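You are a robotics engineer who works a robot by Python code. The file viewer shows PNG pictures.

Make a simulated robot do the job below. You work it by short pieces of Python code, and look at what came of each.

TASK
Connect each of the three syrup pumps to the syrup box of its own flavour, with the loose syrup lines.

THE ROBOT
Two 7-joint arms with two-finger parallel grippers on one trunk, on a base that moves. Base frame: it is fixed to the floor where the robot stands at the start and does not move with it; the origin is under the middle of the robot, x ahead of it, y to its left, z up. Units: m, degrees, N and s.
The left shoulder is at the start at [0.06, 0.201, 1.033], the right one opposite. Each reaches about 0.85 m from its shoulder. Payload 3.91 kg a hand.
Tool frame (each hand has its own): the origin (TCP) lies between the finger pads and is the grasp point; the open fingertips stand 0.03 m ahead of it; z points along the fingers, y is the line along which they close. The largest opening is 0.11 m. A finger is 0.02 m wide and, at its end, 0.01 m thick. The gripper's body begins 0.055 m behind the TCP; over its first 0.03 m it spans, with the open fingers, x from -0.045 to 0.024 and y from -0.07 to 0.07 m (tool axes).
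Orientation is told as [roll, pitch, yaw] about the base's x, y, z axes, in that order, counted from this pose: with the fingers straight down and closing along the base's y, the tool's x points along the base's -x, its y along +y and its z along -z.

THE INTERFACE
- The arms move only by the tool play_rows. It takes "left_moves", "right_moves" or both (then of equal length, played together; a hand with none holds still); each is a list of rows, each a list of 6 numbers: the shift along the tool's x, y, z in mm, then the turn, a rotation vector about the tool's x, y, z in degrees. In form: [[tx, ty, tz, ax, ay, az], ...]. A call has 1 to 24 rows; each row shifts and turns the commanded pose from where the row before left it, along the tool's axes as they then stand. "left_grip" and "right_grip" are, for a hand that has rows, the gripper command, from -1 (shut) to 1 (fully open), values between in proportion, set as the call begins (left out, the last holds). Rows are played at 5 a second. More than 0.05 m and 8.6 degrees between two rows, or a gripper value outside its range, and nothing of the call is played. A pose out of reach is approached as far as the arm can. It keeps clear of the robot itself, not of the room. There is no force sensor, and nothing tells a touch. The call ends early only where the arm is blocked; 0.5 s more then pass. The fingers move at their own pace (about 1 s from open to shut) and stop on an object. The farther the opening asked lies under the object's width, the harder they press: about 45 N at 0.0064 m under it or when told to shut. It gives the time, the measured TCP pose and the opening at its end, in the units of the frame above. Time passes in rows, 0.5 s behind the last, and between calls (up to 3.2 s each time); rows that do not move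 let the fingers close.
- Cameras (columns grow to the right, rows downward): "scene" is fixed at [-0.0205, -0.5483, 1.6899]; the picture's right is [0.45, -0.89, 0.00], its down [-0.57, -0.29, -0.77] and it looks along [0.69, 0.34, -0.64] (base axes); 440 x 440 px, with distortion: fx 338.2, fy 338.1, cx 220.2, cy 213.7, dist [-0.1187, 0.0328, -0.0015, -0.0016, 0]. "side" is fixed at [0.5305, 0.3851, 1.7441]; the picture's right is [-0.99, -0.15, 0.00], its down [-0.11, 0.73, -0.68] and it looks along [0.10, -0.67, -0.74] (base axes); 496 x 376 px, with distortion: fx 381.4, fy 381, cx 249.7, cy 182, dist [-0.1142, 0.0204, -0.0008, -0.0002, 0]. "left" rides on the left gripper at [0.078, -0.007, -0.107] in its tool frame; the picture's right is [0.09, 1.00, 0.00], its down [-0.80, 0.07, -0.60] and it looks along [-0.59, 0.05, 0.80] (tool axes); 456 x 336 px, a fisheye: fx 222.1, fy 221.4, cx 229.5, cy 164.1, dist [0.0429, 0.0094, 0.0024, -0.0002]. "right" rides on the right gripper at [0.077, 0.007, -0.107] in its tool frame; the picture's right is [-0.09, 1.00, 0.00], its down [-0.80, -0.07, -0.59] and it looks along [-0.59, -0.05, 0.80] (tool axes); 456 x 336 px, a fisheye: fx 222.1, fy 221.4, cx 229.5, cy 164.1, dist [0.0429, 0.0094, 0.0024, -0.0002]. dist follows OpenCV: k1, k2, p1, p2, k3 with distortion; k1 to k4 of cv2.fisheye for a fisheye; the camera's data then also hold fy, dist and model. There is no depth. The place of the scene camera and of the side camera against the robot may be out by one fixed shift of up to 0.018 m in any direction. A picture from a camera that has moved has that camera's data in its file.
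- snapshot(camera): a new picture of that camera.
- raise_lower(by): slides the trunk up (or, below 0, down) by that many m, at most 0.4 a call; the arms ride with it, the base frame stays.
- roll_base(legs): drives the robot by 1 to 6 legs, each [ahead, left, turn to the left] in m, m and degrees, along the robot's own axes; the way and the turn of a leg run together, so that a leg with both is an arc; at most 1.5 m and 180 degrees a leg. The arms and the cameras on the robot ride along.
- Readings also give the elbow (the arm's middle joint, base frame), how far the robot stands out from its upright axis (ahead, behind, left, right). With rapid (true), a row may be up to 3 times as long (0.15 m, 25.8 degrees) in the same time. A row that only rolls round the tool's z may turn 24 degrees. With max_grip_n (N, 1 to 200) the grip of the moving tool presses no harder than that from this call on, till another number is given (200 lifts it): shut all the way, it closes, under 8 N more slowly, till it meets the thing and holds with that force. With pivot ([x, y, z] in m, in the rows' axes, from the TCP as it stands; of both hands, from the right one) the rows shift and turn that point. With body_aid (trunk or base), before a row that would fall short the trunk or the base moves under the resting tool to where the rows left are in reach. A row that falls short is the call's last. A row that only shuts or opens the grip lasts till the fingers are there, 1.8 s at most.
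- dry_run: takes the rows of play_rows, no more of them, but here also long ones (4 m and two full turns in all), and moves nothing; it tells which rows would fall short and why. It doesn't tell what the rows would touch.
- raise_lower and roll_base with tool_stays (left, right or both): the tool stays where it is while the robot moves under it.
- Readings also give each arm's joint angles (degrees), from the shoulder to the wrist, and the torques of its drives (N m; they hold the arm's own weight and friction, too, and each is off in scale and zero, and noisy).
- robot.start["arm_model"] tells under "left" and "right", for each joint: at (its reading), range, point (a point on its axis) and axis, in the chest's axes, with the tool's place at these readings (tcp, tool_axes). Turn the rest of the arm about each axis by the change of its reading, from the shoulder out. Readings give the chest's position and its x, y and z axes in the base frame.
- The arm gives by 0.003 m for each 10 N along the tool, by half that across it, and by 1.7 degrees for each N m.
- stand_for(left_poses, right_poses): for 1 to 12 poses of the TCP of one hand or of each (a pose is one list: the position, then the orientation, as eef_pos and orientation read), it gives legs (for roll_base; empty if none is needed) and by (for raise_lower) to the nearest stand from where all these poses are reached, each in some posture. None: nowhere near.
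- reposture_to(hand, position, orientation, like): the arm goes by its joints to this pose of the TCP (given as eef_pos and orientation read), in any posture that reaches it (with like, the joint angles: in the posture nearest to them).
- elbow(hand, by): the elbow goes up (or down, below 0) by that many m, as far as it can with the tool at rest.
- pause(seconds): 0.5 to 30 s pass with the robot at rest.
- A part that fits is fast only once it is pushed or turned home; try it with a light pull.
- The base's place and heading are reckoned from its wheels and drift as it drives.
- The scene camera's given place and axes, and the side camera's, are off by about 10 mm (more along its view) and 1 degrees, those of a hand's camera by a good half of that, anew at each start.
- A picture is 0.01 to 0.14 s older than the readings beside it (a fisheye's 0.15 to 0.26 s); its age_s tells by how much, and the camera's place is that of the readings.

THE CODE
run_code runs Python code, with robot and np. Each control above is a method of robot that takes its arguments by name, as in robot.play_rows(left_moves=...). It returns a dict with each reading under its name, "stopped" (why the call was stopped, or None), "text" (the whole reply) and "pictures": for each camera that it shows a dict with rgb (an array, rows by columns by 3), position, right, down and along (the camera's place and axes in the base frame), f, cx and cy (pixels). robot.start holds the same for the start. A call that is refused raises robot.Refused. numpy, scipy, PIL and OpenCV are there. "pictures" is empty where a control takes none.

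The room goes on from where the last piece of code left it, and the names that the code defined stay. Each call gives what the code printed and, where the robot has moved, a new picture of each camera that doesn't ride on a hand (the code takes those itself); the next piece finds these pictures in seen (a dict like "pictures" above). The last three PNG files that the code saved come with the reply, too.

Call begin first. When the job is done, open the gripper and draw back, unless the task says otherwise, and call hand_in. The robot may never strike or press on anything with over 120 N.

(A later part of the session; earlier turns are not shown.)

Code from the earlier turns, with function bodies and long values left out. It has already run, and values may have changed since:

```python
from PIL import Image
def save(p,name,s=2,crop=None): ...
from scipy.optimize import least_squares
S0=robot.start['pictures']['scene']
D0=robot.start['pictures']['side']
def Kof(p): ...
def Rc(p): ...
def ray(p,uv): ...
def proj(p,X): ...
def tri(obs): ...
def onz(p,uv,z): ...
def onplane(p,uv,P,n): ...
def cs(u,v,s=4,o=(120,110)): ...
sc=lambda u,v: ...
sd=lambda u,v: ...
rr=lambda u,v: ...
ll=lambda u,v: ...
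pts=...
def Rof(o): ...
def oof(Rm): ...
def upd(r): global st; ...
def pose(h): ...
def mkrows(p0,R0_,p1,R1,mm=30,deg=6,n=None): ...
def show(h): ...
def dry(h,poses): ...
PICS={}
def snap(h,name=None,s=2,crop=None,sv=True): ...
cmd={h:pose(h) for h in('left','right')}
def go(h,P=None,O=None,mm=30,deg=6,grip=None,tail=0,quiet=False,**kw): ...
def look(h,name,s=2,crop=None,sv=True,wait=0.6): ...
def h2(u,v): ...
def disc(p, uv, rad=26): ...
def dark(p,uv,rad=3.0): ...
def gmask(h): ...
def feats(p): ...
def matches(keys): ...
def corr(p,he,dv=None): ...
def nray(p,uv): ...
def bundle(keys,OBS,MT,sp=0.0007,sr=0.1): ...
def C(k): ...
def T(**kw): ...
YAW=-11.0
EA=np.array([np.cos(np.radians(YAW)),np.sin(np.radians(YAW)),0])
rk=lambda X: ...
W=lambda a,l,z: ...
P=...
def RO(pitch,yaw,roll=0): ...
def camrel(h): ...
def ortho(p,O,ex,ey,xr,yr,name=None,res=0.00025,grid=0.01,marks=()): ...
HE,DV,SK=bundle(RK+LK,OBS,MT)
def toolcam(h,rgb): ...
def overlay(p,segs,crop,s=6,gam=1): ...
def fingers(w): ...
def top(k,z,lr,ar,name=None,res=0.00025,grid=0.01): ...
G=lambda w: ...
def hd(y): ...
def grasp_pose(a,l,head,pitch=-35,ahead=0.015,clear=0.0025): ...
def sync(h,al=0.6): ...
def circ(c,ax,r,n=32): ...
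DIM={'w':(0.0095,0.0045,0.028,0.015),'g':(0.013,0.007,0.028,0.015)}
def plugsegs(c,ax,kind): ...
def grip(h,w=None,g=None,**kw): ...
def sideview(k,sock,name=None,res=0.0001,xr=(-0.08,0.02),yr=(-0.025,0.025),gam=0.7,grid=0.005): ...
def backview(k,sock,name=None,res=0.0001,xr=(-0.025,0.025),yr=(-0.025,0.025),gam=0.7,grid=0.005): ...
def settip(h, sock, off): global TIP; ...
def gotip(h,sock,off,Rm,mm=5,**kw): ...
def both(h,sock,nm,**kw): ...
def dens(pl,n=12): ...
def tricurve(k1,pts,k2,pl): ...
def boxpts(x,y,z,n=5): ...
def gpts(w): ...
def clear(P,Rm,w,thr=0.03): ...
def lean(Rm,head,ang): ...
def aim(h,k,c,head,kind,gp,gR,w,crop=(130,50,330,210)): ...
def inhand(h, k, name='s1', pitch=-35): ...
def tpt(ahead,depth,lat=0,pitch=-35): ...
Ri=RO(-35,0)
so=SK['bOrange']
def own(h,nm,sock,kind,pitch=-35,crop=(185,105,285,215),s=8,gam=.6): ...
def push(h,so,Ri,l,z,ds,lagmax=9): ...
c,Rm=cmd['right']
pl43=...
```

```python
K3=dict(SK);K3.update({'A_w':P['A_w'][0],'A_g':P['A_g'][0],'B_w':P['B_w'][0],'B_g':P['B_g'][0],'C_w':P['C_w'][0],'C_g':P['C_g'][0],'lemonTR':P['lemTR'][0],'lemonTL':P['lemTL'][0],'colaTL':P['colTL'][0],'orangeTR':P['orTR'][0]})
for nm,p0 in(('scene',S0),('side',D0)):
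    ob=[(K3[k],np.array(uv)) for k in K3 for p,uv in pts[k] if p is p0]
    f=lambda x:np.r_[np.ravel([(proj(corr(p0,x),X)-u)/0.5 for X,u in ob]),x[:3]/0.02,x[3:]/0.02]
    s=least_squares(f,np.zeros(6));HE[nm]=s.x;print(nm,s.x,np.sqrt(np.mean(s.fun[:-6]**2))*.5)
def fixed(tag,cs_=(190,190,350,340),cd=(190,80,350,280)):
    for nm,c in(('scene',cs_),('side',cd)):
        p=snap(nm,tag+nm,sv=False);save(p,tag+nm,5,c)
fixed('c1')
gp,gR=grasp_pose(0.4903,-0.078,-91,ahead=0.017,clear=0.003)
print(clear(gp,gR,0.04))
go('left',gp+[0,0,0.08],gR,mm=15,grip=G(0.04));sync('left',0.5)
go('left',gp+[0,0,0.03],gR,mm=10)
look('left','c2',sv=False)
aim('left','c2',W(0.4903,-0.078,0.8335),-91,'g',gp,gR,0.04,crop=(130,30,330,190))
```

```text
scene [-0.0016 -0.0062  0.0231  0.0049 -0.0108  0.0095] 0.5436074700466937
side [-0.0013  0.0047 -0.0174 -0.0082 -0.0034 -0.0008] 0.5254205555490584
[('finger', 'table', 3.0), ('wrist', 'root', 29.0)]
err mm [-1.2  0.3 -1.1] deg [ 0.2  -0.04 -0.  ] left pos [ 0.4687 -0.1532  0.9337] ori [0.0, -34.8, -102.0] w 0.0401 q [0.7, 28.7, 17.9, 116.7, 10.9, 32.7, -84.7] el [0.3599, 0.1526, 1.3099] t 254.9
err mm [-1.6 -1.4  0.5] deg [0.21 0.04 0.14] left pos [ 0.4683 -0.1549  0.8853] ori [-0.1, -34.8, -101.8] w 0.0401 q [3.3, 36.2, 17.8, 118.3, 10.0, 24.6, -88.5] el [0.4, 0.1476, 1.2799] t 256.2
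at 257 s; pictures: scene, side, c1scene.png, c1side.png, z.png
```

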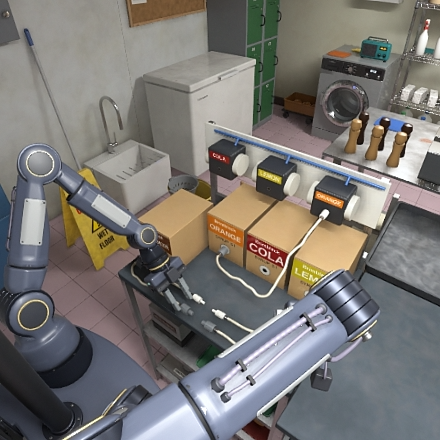

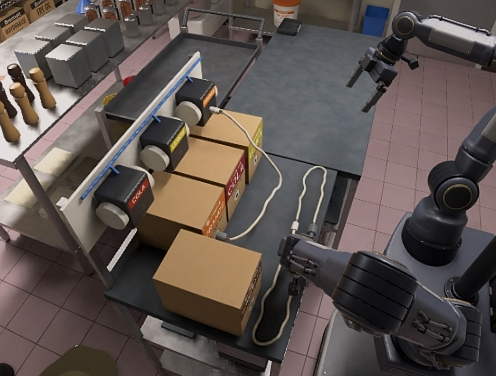

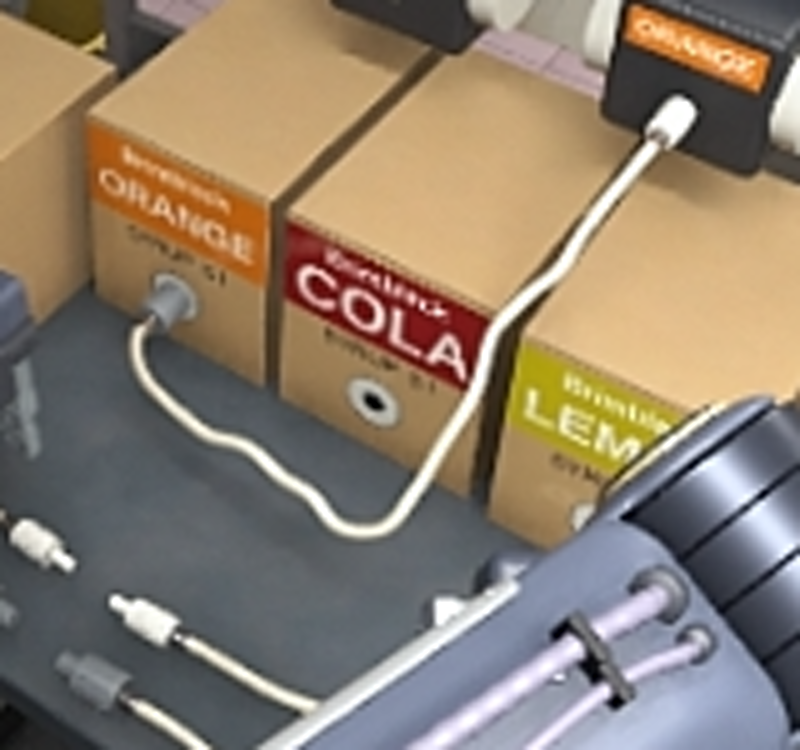

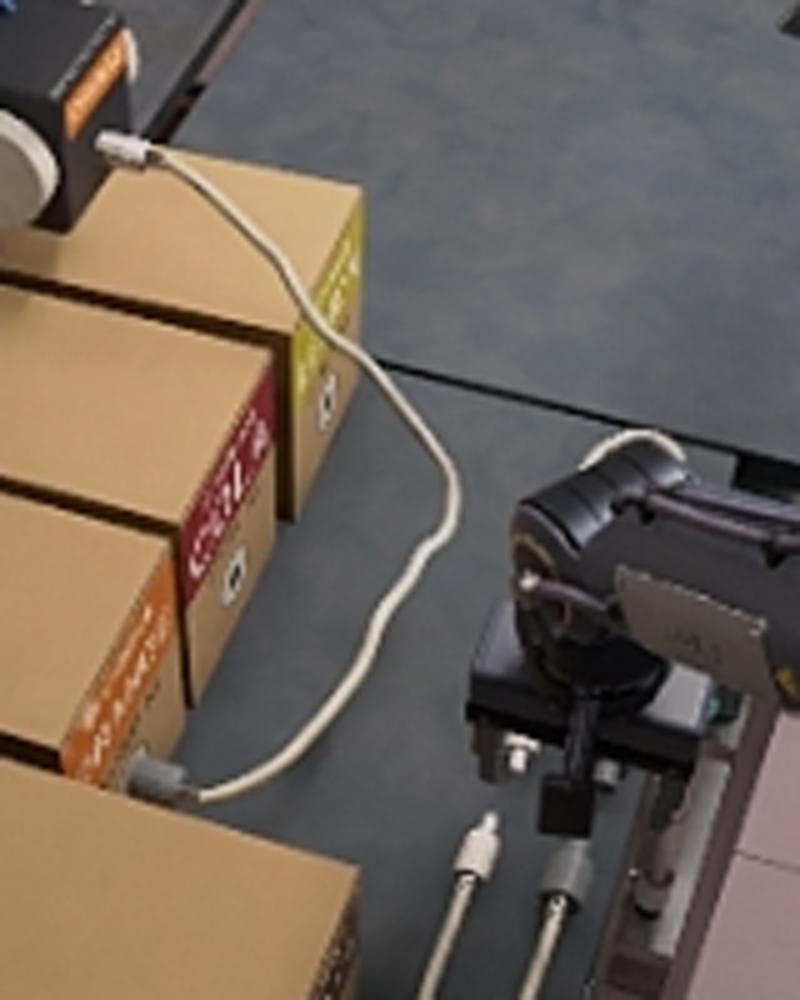

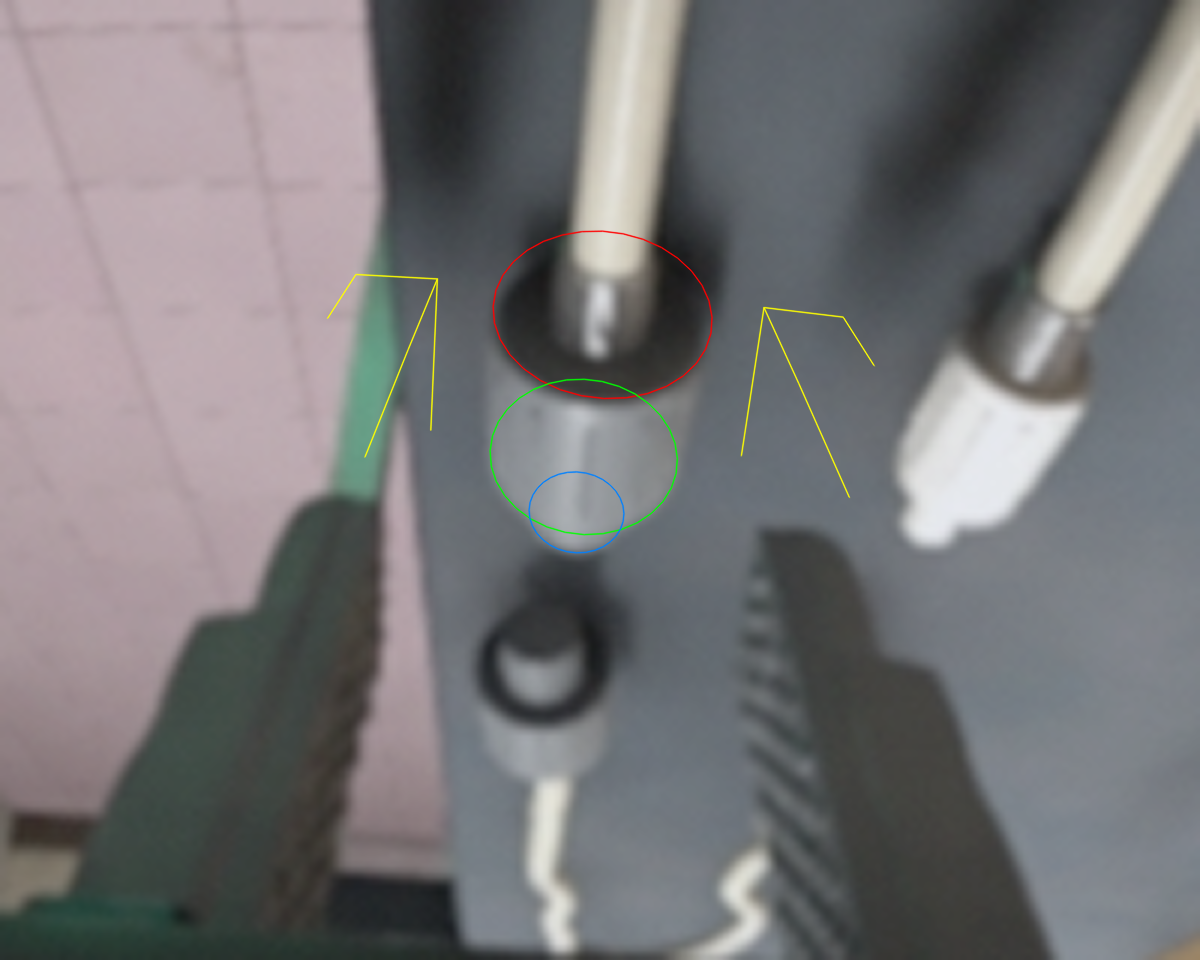

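```python
def tri2(tag,ps,pl,cs_=(190,190),cd=(190,80)):
    p1,p2=C(tag+'scene'),C(tag+'side');pl=np.array([cs(*q,5,cd) for q in pl])
    D=np.vstack([np.linspace(pl[i],pl[i+1],10,endpoint=False) for i in range(len(pl)-1)]);out=[]
    for q in ps:
        X,e=min([tri([(p1,cs(*q,5,cs_)),(p2,d)]) for d in D],key=lambda r:np.abs(r[1]).sum());out.append(X);print(q,rk(X),e)
    return np.array(out)
HA=tri2('c1',[(137,345),(160,395),(200,432),(250,450),(310,495),(350,530),(395,520),(440,450),(485,370),(505,315),(560,268),(610,195),(655,143)],[(200,797),(260,775),(300,745),(355,680),(385,610),(425,550),(450,520),(450,480),(410,415),(365,358),(325,330),(280,260),(215,195),(155,153)])
go('left',gp+0.0005*EA,gR,mm=8)
grip('left',g=-1)
look('left','c3',sv=False)
go('left',gp+[0,0,0.04],gR,mm=10)
look('left','c4')
```

```text
(137, 345) [ 0.6805 -0.0516  0.869 ] [[-0.0, 0.0], [-0.0, -0.0]]
(160, 395) [ 0.6646 -0.0827  0.8562] [[0.0, -0.0], [0.0, 0.0]]
(200, 432) [ 0.6883 -0.0974  0.8075] [[0.0, -0.0], [0.0, 0.0]]
(250, 450) [ 0.6292 -0.1768  0.9048] [[0.0, -0.0], [0.0, 0.0]]
(310, 495) [ 0.6197 -0.2249  0.9092] [[-0.0, 0.0], [-0.0, -0.0]]
(350, 530) [ 0.616  -0.2546  0.9042] [[-0.0, 0.0], [-0.0, -0.0]]
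(395, 520) [ 0.6275 -0.2765  0.9197] [[0.3, -0.3], [0.2, 0.3]]
(440, 450) [ 0.6554 -0.283   0.9555] [[-0.2, 0.2], [-0.2, -0.2]]
(485, 370) [ 0.6919 -0.2864  0.9909] [[-0.0, 0.0], [-0.0, -0.0]]
(505, 315) [ 0.7138 -0.284   1.015 ] [[0.2, -0.2], [0.2, 0.2]]
(560, 268) [ 0.7425 -0.299   1.0368] [[0.2, -0.2], [0.1, 0.2]]
(610, 195) [ 0.7803 -0.3051  1.0656] [[0.1, -0.1], [0.1, 0.1]]
(655, 143) [ 0.8163 -0.3115  1.0801] [[-0.2, 0.2], [-0.1, -0.2]]
err mm [-0.7  0.9 -1. ] deg [0.21 0.04 0.24] left pos [ 0.4697 -0.1527  0.8538] ori [-0.1, -34.8, -101.7] w 0.0401 q [5.5, 41.3, 17.7, 118.1, 8.9, 20.5, -90.9] el [0.4191, 0.1459, 1.2615] t 258.0
left pos [ 0.47   -0.1519  0.8534] ori [0.2, -35.1, -101.9] w 0.0229 q [6.1, 41.3, 18.2, 118.4, 9.0, 20.0, -91.3] el [0.419, 0.15, 1.2643] t 258.8
err mm [-0.5  0.2 -0.2] deg [-0.11 -0.06  0.16] left pos [ 0.4694 -0.1533  0.8946] ori [0.1, -35.1, -101.9] w 0.0228 q [4.1, 34.7, 18.9, 118.1, 9.7, 26.1, -87.8] el [0.39, 0.1528, 1.2861] t 260.9
at 261 s; pictures: scene, side, c4.png
```

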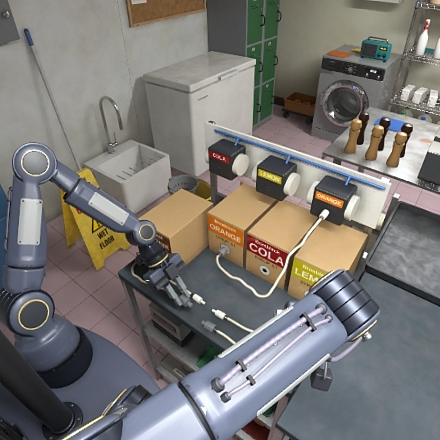

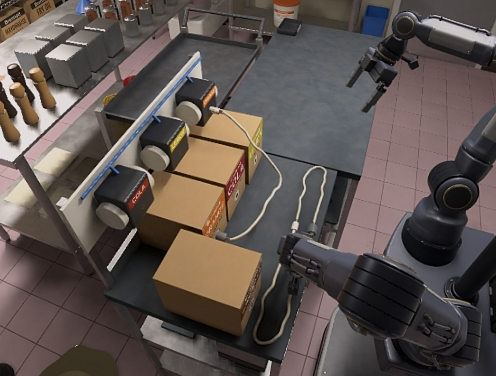

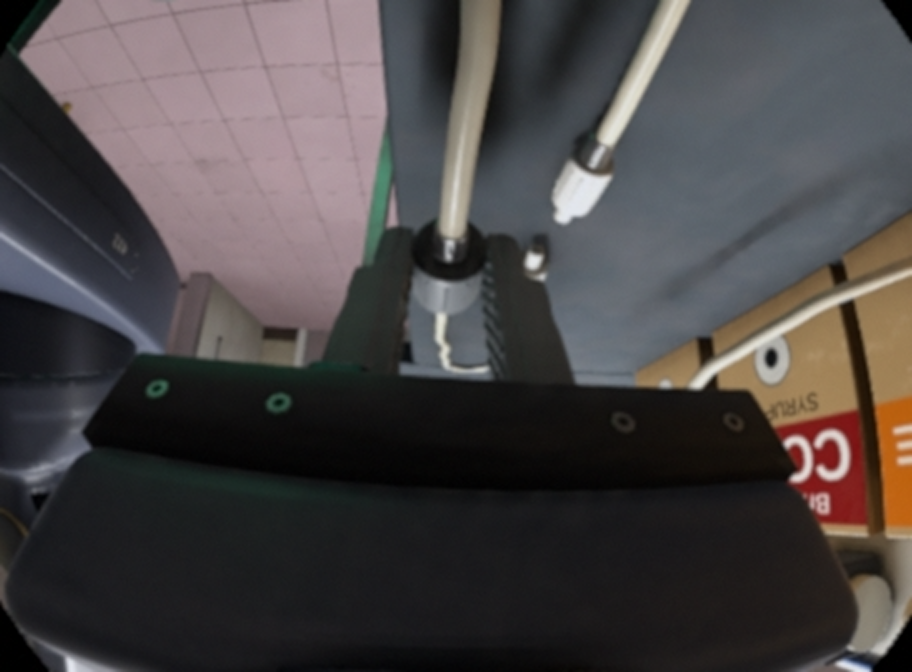

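```python
ims=[overlay(toolcam('left',PICS['c4']['rgb']),plugsegs(tpt(ah,d),tpt(1,0),'g'),(195,100,255,170),9,.7) for ah,d in((.017,.0205),(.017,.022))]
Image.fromarray(np.hstack(ims)).save('z.png')
go('left',W(0.51,-0.075,0.95),RO(-35,-80),mm=12,quiet=True)
go('left',W(0.57,-0.14,0.965),RO(-35,-35),mm=12,deg=5,quiet=True)
go('left',W(0.63,-0.195,0.965),RO(-35,0),mm=12,deg=5)
look('left','c5')
```

```text
err mm [ 0.5 -0.1  2.4] deg [ 0.1   0.08 -0.34] left pos [ 0.5817 -0.3117  0.9674] ori [0.1, -34.9, -11.4] w 0.0232 q [-76.2, 67.0, -57.8, 85.1, 23.8, 33.2, 24.9] el [0.2082, -0.1611, 1.2619] t 267.6
at 268 s; pictures: scene, side, z.png, c5.png
```

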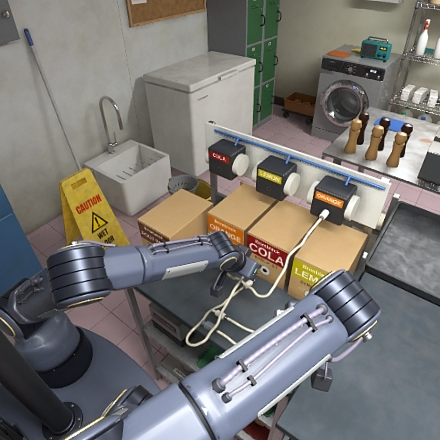

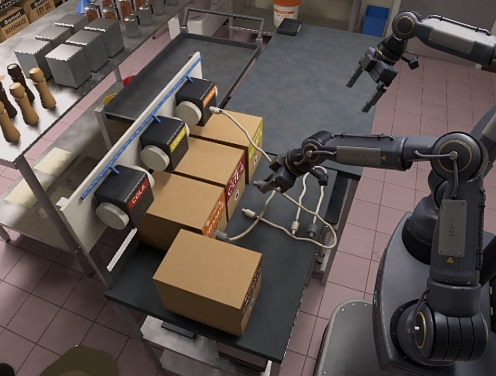

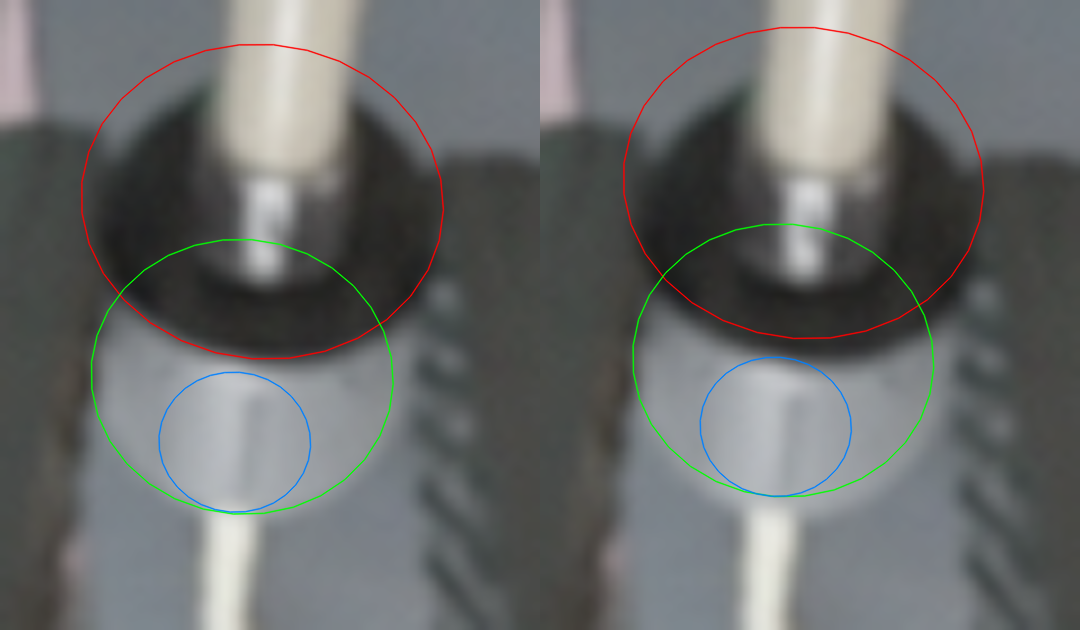

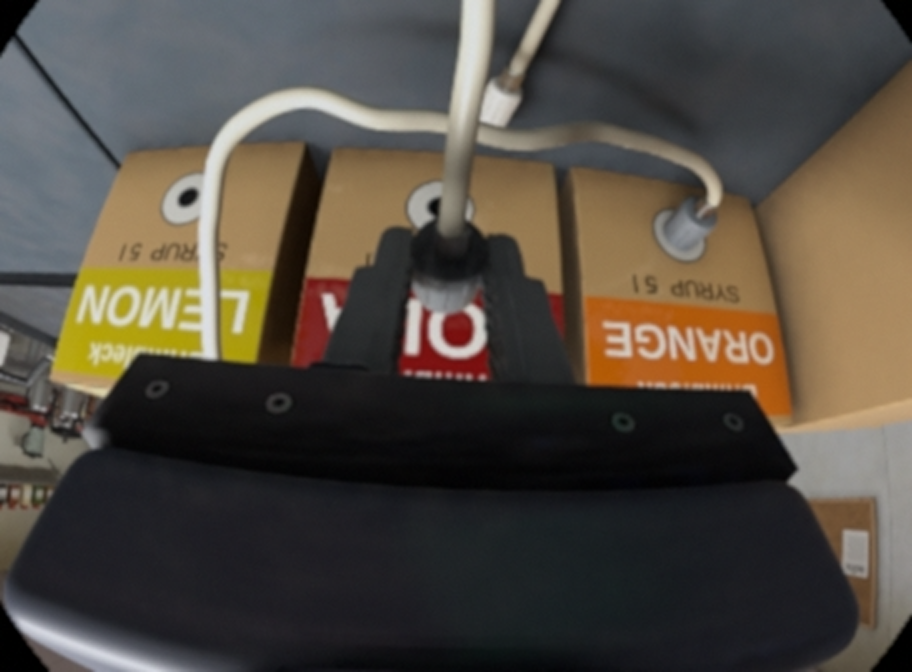

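```python
fixed('c5',(170,220,330,370),(200,130,360,290))
```

```text
at 268 s; pictures: c5scene.png, c5side.png
```

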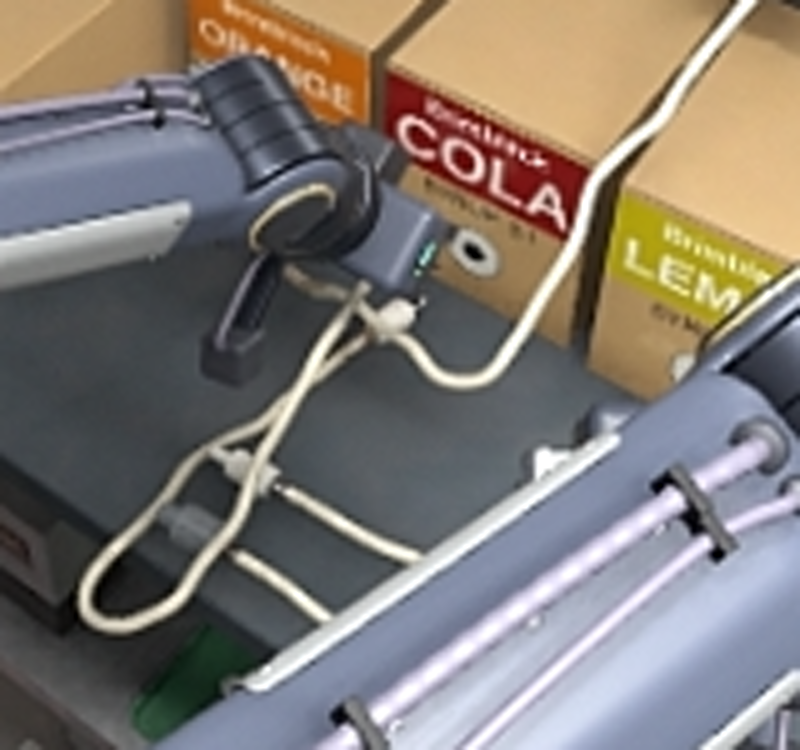

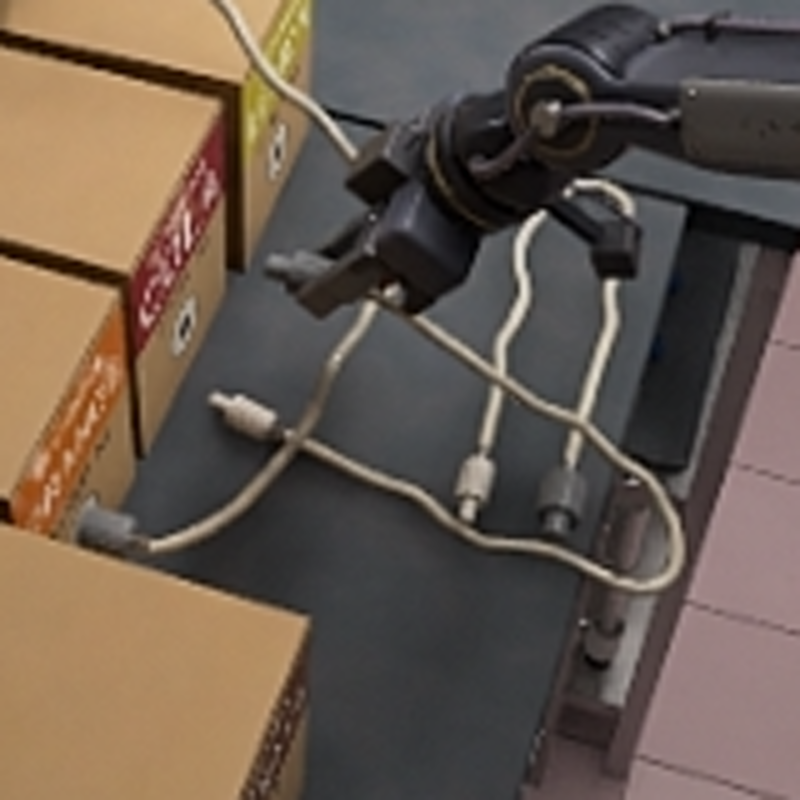

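```python
DIM['g']=(0.0117,0.0068,0.03,0.015)
TIP=tpt(0.047,0.0198);Ri=RO(-35,0);so=SK['bCola']
sync('left',0.4)
gotip('left',so,[-25,0,65],Ri,mm=8)
gotip('left',so,[-22,0,30],Ri,mm=6)
look('left','c6')
gotip('left',so,[-22,0,0],Ri,mm=5)
own('left','c7',so,'g',gam=.8); save(PICS['c7'],'z')
```

```text
tip cmd [-25, 0, 65] meas [-25.1   0.8  64.4] rot [-0.08 -0.1   0.24] w 0.0227 tq [-5.99, -12.49, -4.75, -5.1, -0.28, -0.73, -0.03]
tip cmd [-22, 0, 30] meas [-21.1  -0.4  30.8] rot [-0.16 -0.2   0.18] w 0.0227 tq [-5.74, -12.49, -4.4, -4.77, -0.11, -0.67, 0.0]
tip cmd [-22, 0, 0] meas [-21.4   0.1   2.3] rot [-0.25 -0.1   0.23] w 0.0227 tq [-5.79, -12.56, -4.04, -4.44, -0.16, -0.57, -0.03]
gap 21.464547542453758
at 274 s; pictures: scene, side, c6.png, c7.png, z.png
```

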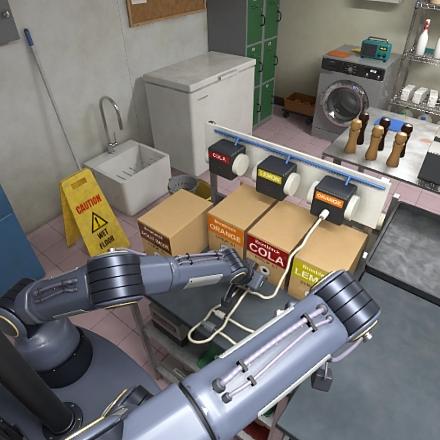

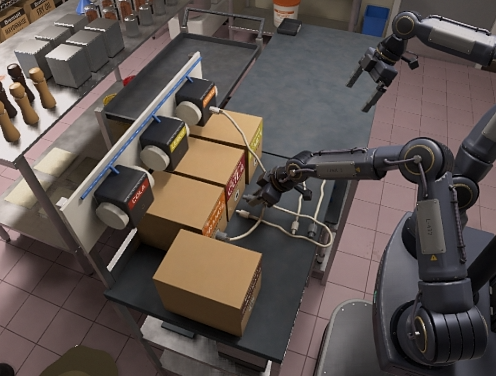

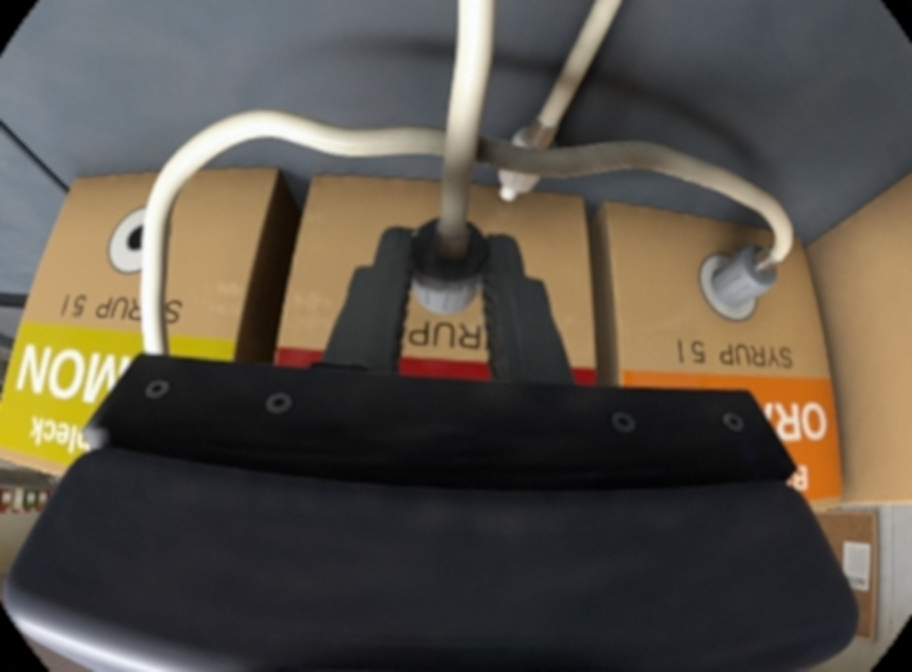

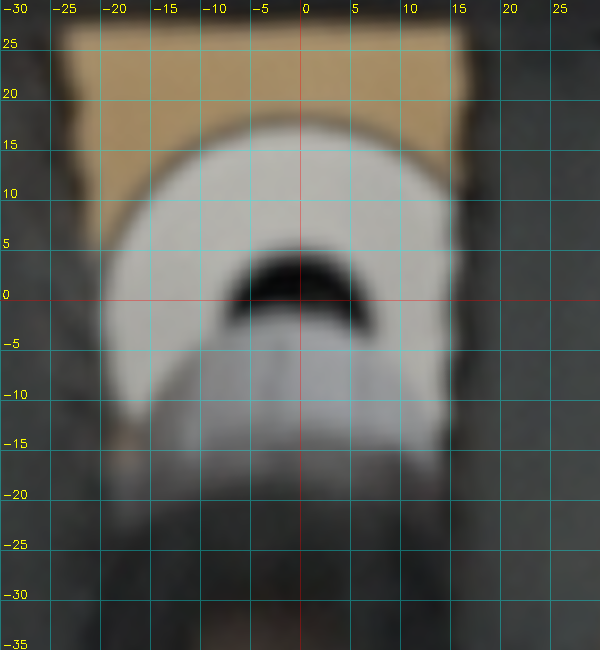

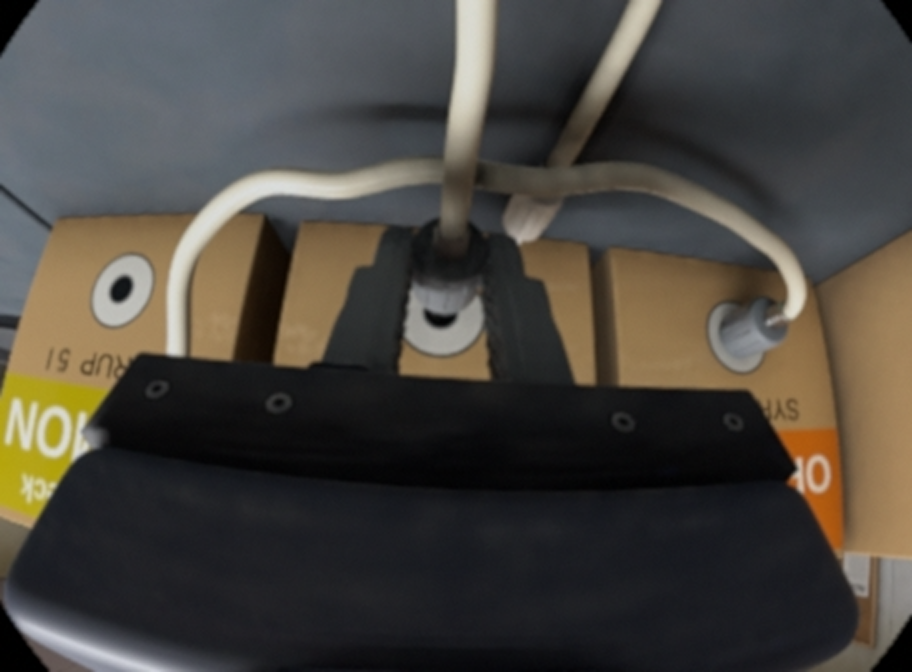

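```python
gotip('left',so,[-3,0.3,-1.6],Ri,mm=4)
own('left','c8',so,'g',gam=.8); save(PICS['c8'],'z')
```

```text
tip cmd [-3, 0.3, -1.6] meas [-2.6  0.9 -0.8] rot [-0.25 -0.1   0.13] w 0.0227 tq [-5.86, -12.95, -4.71, -4.96, -0.25, -0.61, 0.01]
gap 2.262735192181407
at 276 s; pictures: scene, side, c8.png, z.png
```

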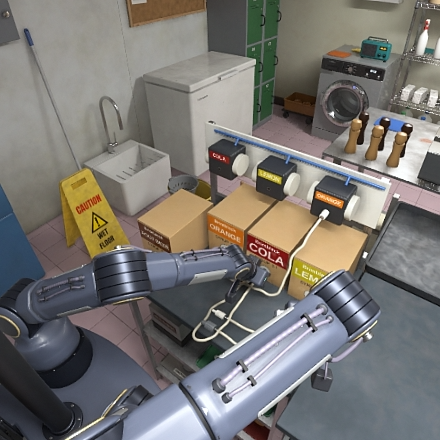

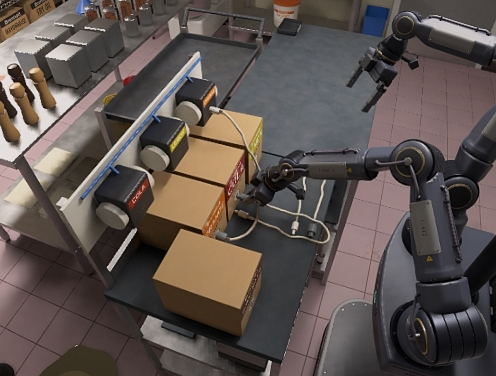

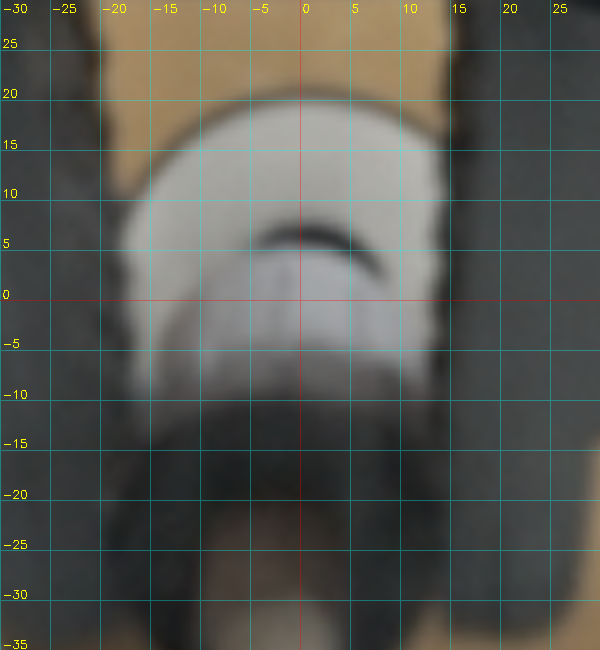

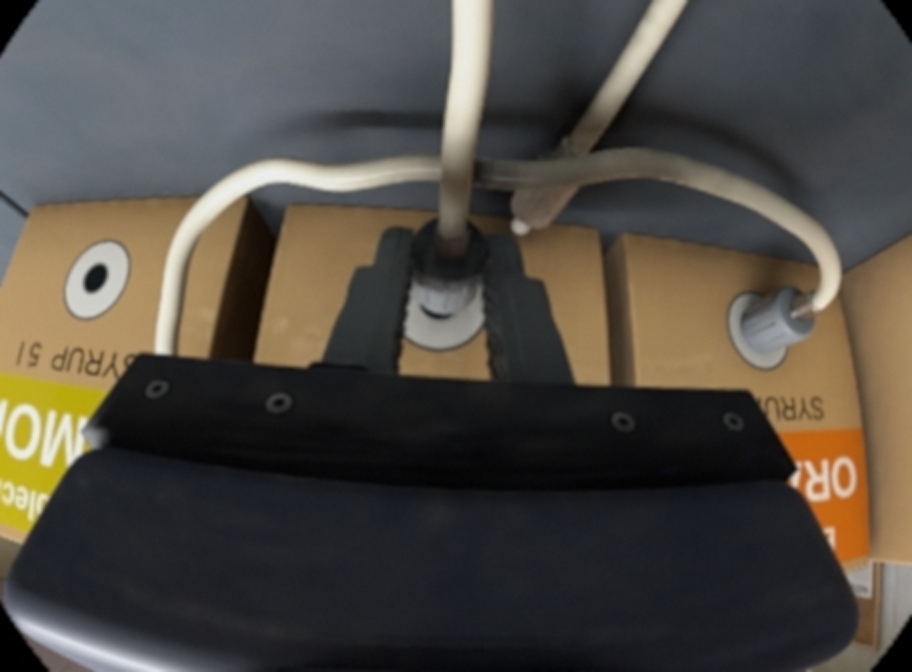

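```python
push('left',so,Ri,-0.4,-1.4,(2,6,9,12,15,18,21),lagmax=7.5)
own('left','c9',so,'g',gam=.8); save(PICS['c9'],'z')
```

```text
tip cmd [2, -0.4, -1.4] meas [2.3 0.8 0.7] rot [-0.25 -0.1   0.23] w 0.0227 tq [-4.95, -12.15, -4.78, -4.01, -0.3, -0.74, 0.0]
tip cmd [6, -0.4, -1.4] meas [ 6.3 -0.4 -0.2] rot [-0.25 -0.1   0.03] w 0.0227 tq [-3.09, -12.16, -5.64, -4.72, -0.58, -0.84, 0.04]
tip cmd [9, -0.4, -1.4] meas [ 6.4 -0.7  1.1] rot [-0.08 -0.1   0.14] w 0.0227 tq [-2.84, -11.85, -5.55, -4.61, -0.45, -1.15, 0.02]
tip cmd [12, -0.4, -1.4] meas [ 8.5 -0.1  1.3] rot [-0.16  0.1   0.09] w 0.0227 tq [-1.38, -12.07, -5.97, -5.87, -0.6, -1.71, -0.04]
tip cmd [15, -0.4, -1.4] meas [ 7.8 -0.2  0.3] rot [-0.17  0.3   0.29] w 0.0227 tq [-1.61, -12.54, -6.67, -7.13, -0.65, -2.58, -0.06]
tip cmd [18, -0.4, -1.4] meas [13.8  0.   0.1] rot [-0.   0.4  0.4] w 0.0227 tq [-1.39, -13.22, -6.89, -6.47, -0.79, -2.4, -0.08]
tip cmd [21, -0.4, -1.4] meas [13.9 -0.2  0.1] rot [-0.17  0.6   0.09] w 0.0227 tq [0.76, -12.59, -8.14, -7.03, -1.03, -2.98, 0.03]
gap -13.878824649671536
at 284 s; pictures: scene, side, c9.png, z.png
```

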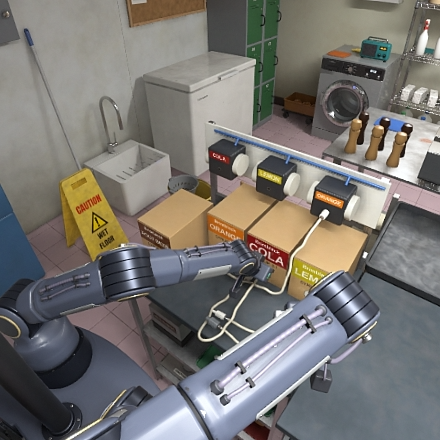

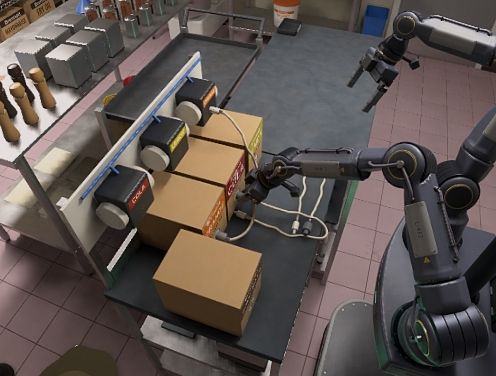

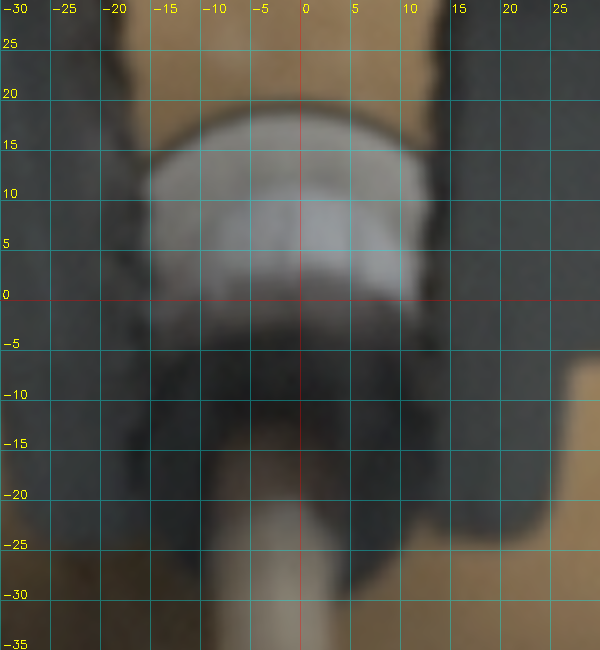

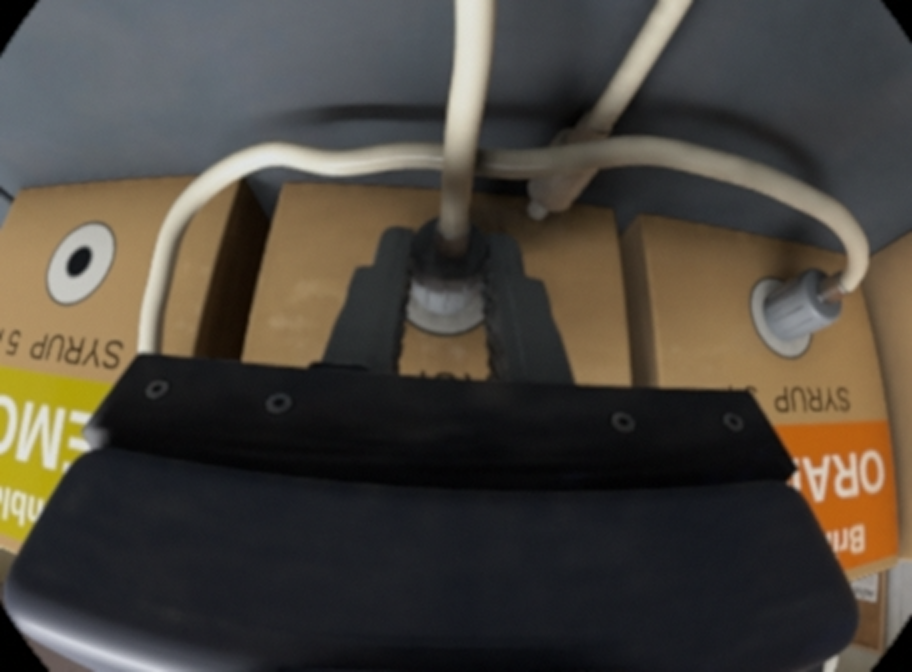

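```python
gotip('left',so,[14,-0.4,-0.8],Ri,mm=2)
gotip('left',so,[9,-0.4,-0.8],Ri,mm=1.5,tail=2)
own('left','c10',so,'g',gam=.8)
gotip('left',so,[19,-0.4,-0.8],Ri,mm=2)
gotip('left',so,[13.5,-0.4,-0.8],Ri,mm=2)
grip('left',0.038)
c,Rm=cmd['left']
go('left',c-0.03*Rm[:,2]+[0,0,0.008],mm=8,quiet=True)
go('left',c-0.08*Rm[:,2]+[0,0,0.04],mm=15,quiet=True)
go('left',W(0.60,-0.12,1.0),RO(-8,-15),mm=20,grip=G(0.09))
look('left','c11')
fixed('c11',(170,220,330,370),(200,130,360,290))
```

```text
tip cmd [14, -0.4, -0.8] meas [13.8 -0.2  0.2] rot [-0.16  0.2   0.09] w 0.0227 tq [-3.64, -13.01, -5.41, -4.9, -0.41, -1.41, 0.05]
tip cmd [9, -0.4, -0.8] meas [13.7 -0.1  0.3] rot [-0.24 -0.2   0.13] w 0.0227 tq [-7.64, -12.59, -3.21, -3.17, -0.05, 0.48, 0.02]
gap -13.729700992985041
tip cmd [19, -0.4, -0.8] meas [13.9 -0.2  0.3] rot [-0.17  0.5   0.19] w 0.0227 tq [0.36, -13.49, -7.5, -6.55, -1.03, -2.47, -0.04]
tip cmd [13.5, -0.4, -0.8] meas [14.  -0.1  0.6] rot [-0.16 -0.    0.19] w 0.0227 tq [-4.31, -12.54, -5.07, -4.24, -0.37, -0.85, 0.07]
left pos [ 0.6508 -0.328   0.8857] ori [-0.2, -34.8, -10.7] w 0.0379 q [-62.3, 77.8, -51.9, 72.1, 24.6, 28.7, 25.3] el [0.2852, -0.1906, 1.2023] t 289.7
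err mm [-0.3  1.6  1.9] deg [ 0.13 -0.18  0.03] left pos [ 0.5658 -0.2307  1.0019] ori [0.2, -8.1, -26.0] w 0.0895 q [-61.7, 51.5, -48.6, 80.2, 18.4, 62.0, 1.3] el [0.2786, -0.0834, 1.3117] t 294.4
at 295 s; pictures: scene, side, c11.png, c11scene.png, c11side.png
```

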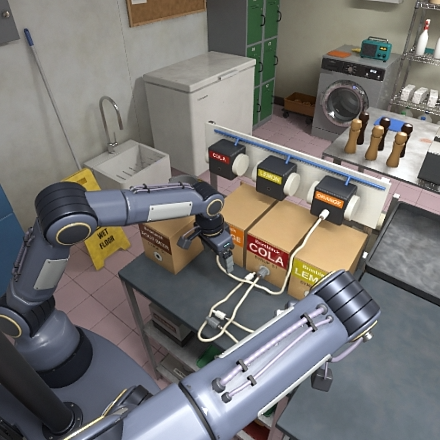

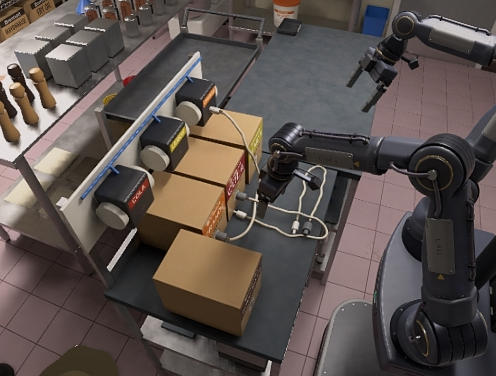

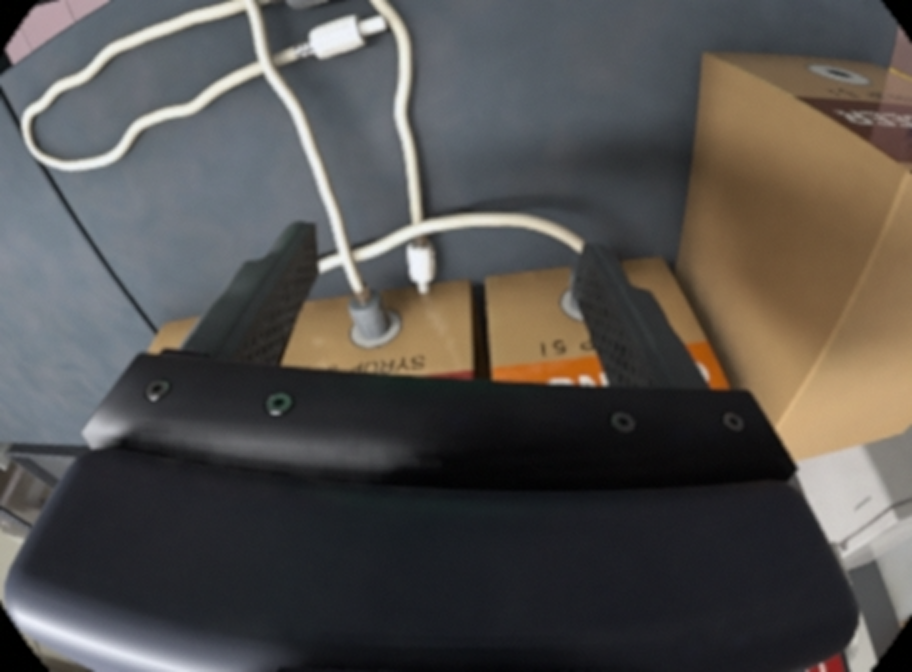

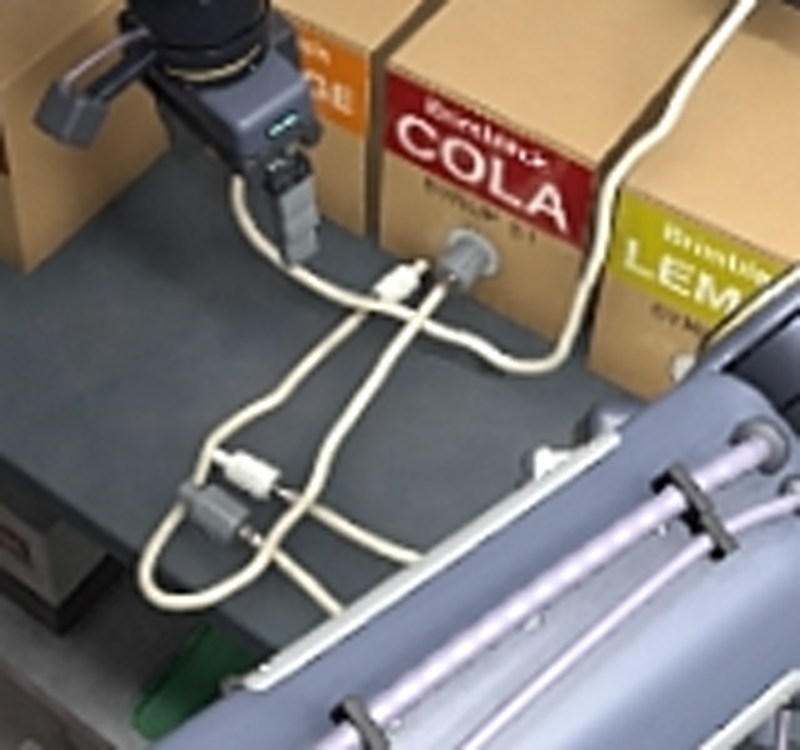

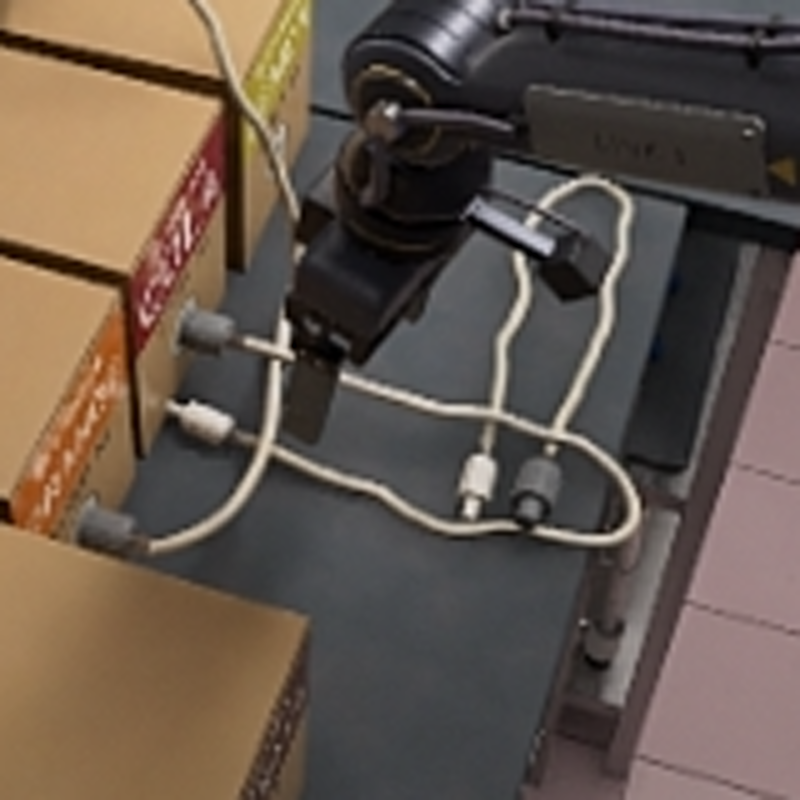

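```python
go('left',W(0.585,-0.14,0.94),RO(-8,-15),mm=20)
look('left','c12')
top('c12',0.826,(-0.28,-0.02),(0.48,0.74),'t1',res=0.00026,grid=0.02);
```

```text
err mm [-0.   1.  -1.3] deg [ 0.09 -0.27  0.33] left pos [ 0.5475 -0.2481  0.9387] ori [0.2, -8.2, -25.7] w 0.0895 q [-62.3, 56.9, -45.9, 85.4, 21.9, 52.8, 2.1] el [0.2748, -0.1091, 1.2921] t 296.2
at 297 s; pictures: scene, side, c12.png, t1.png
```

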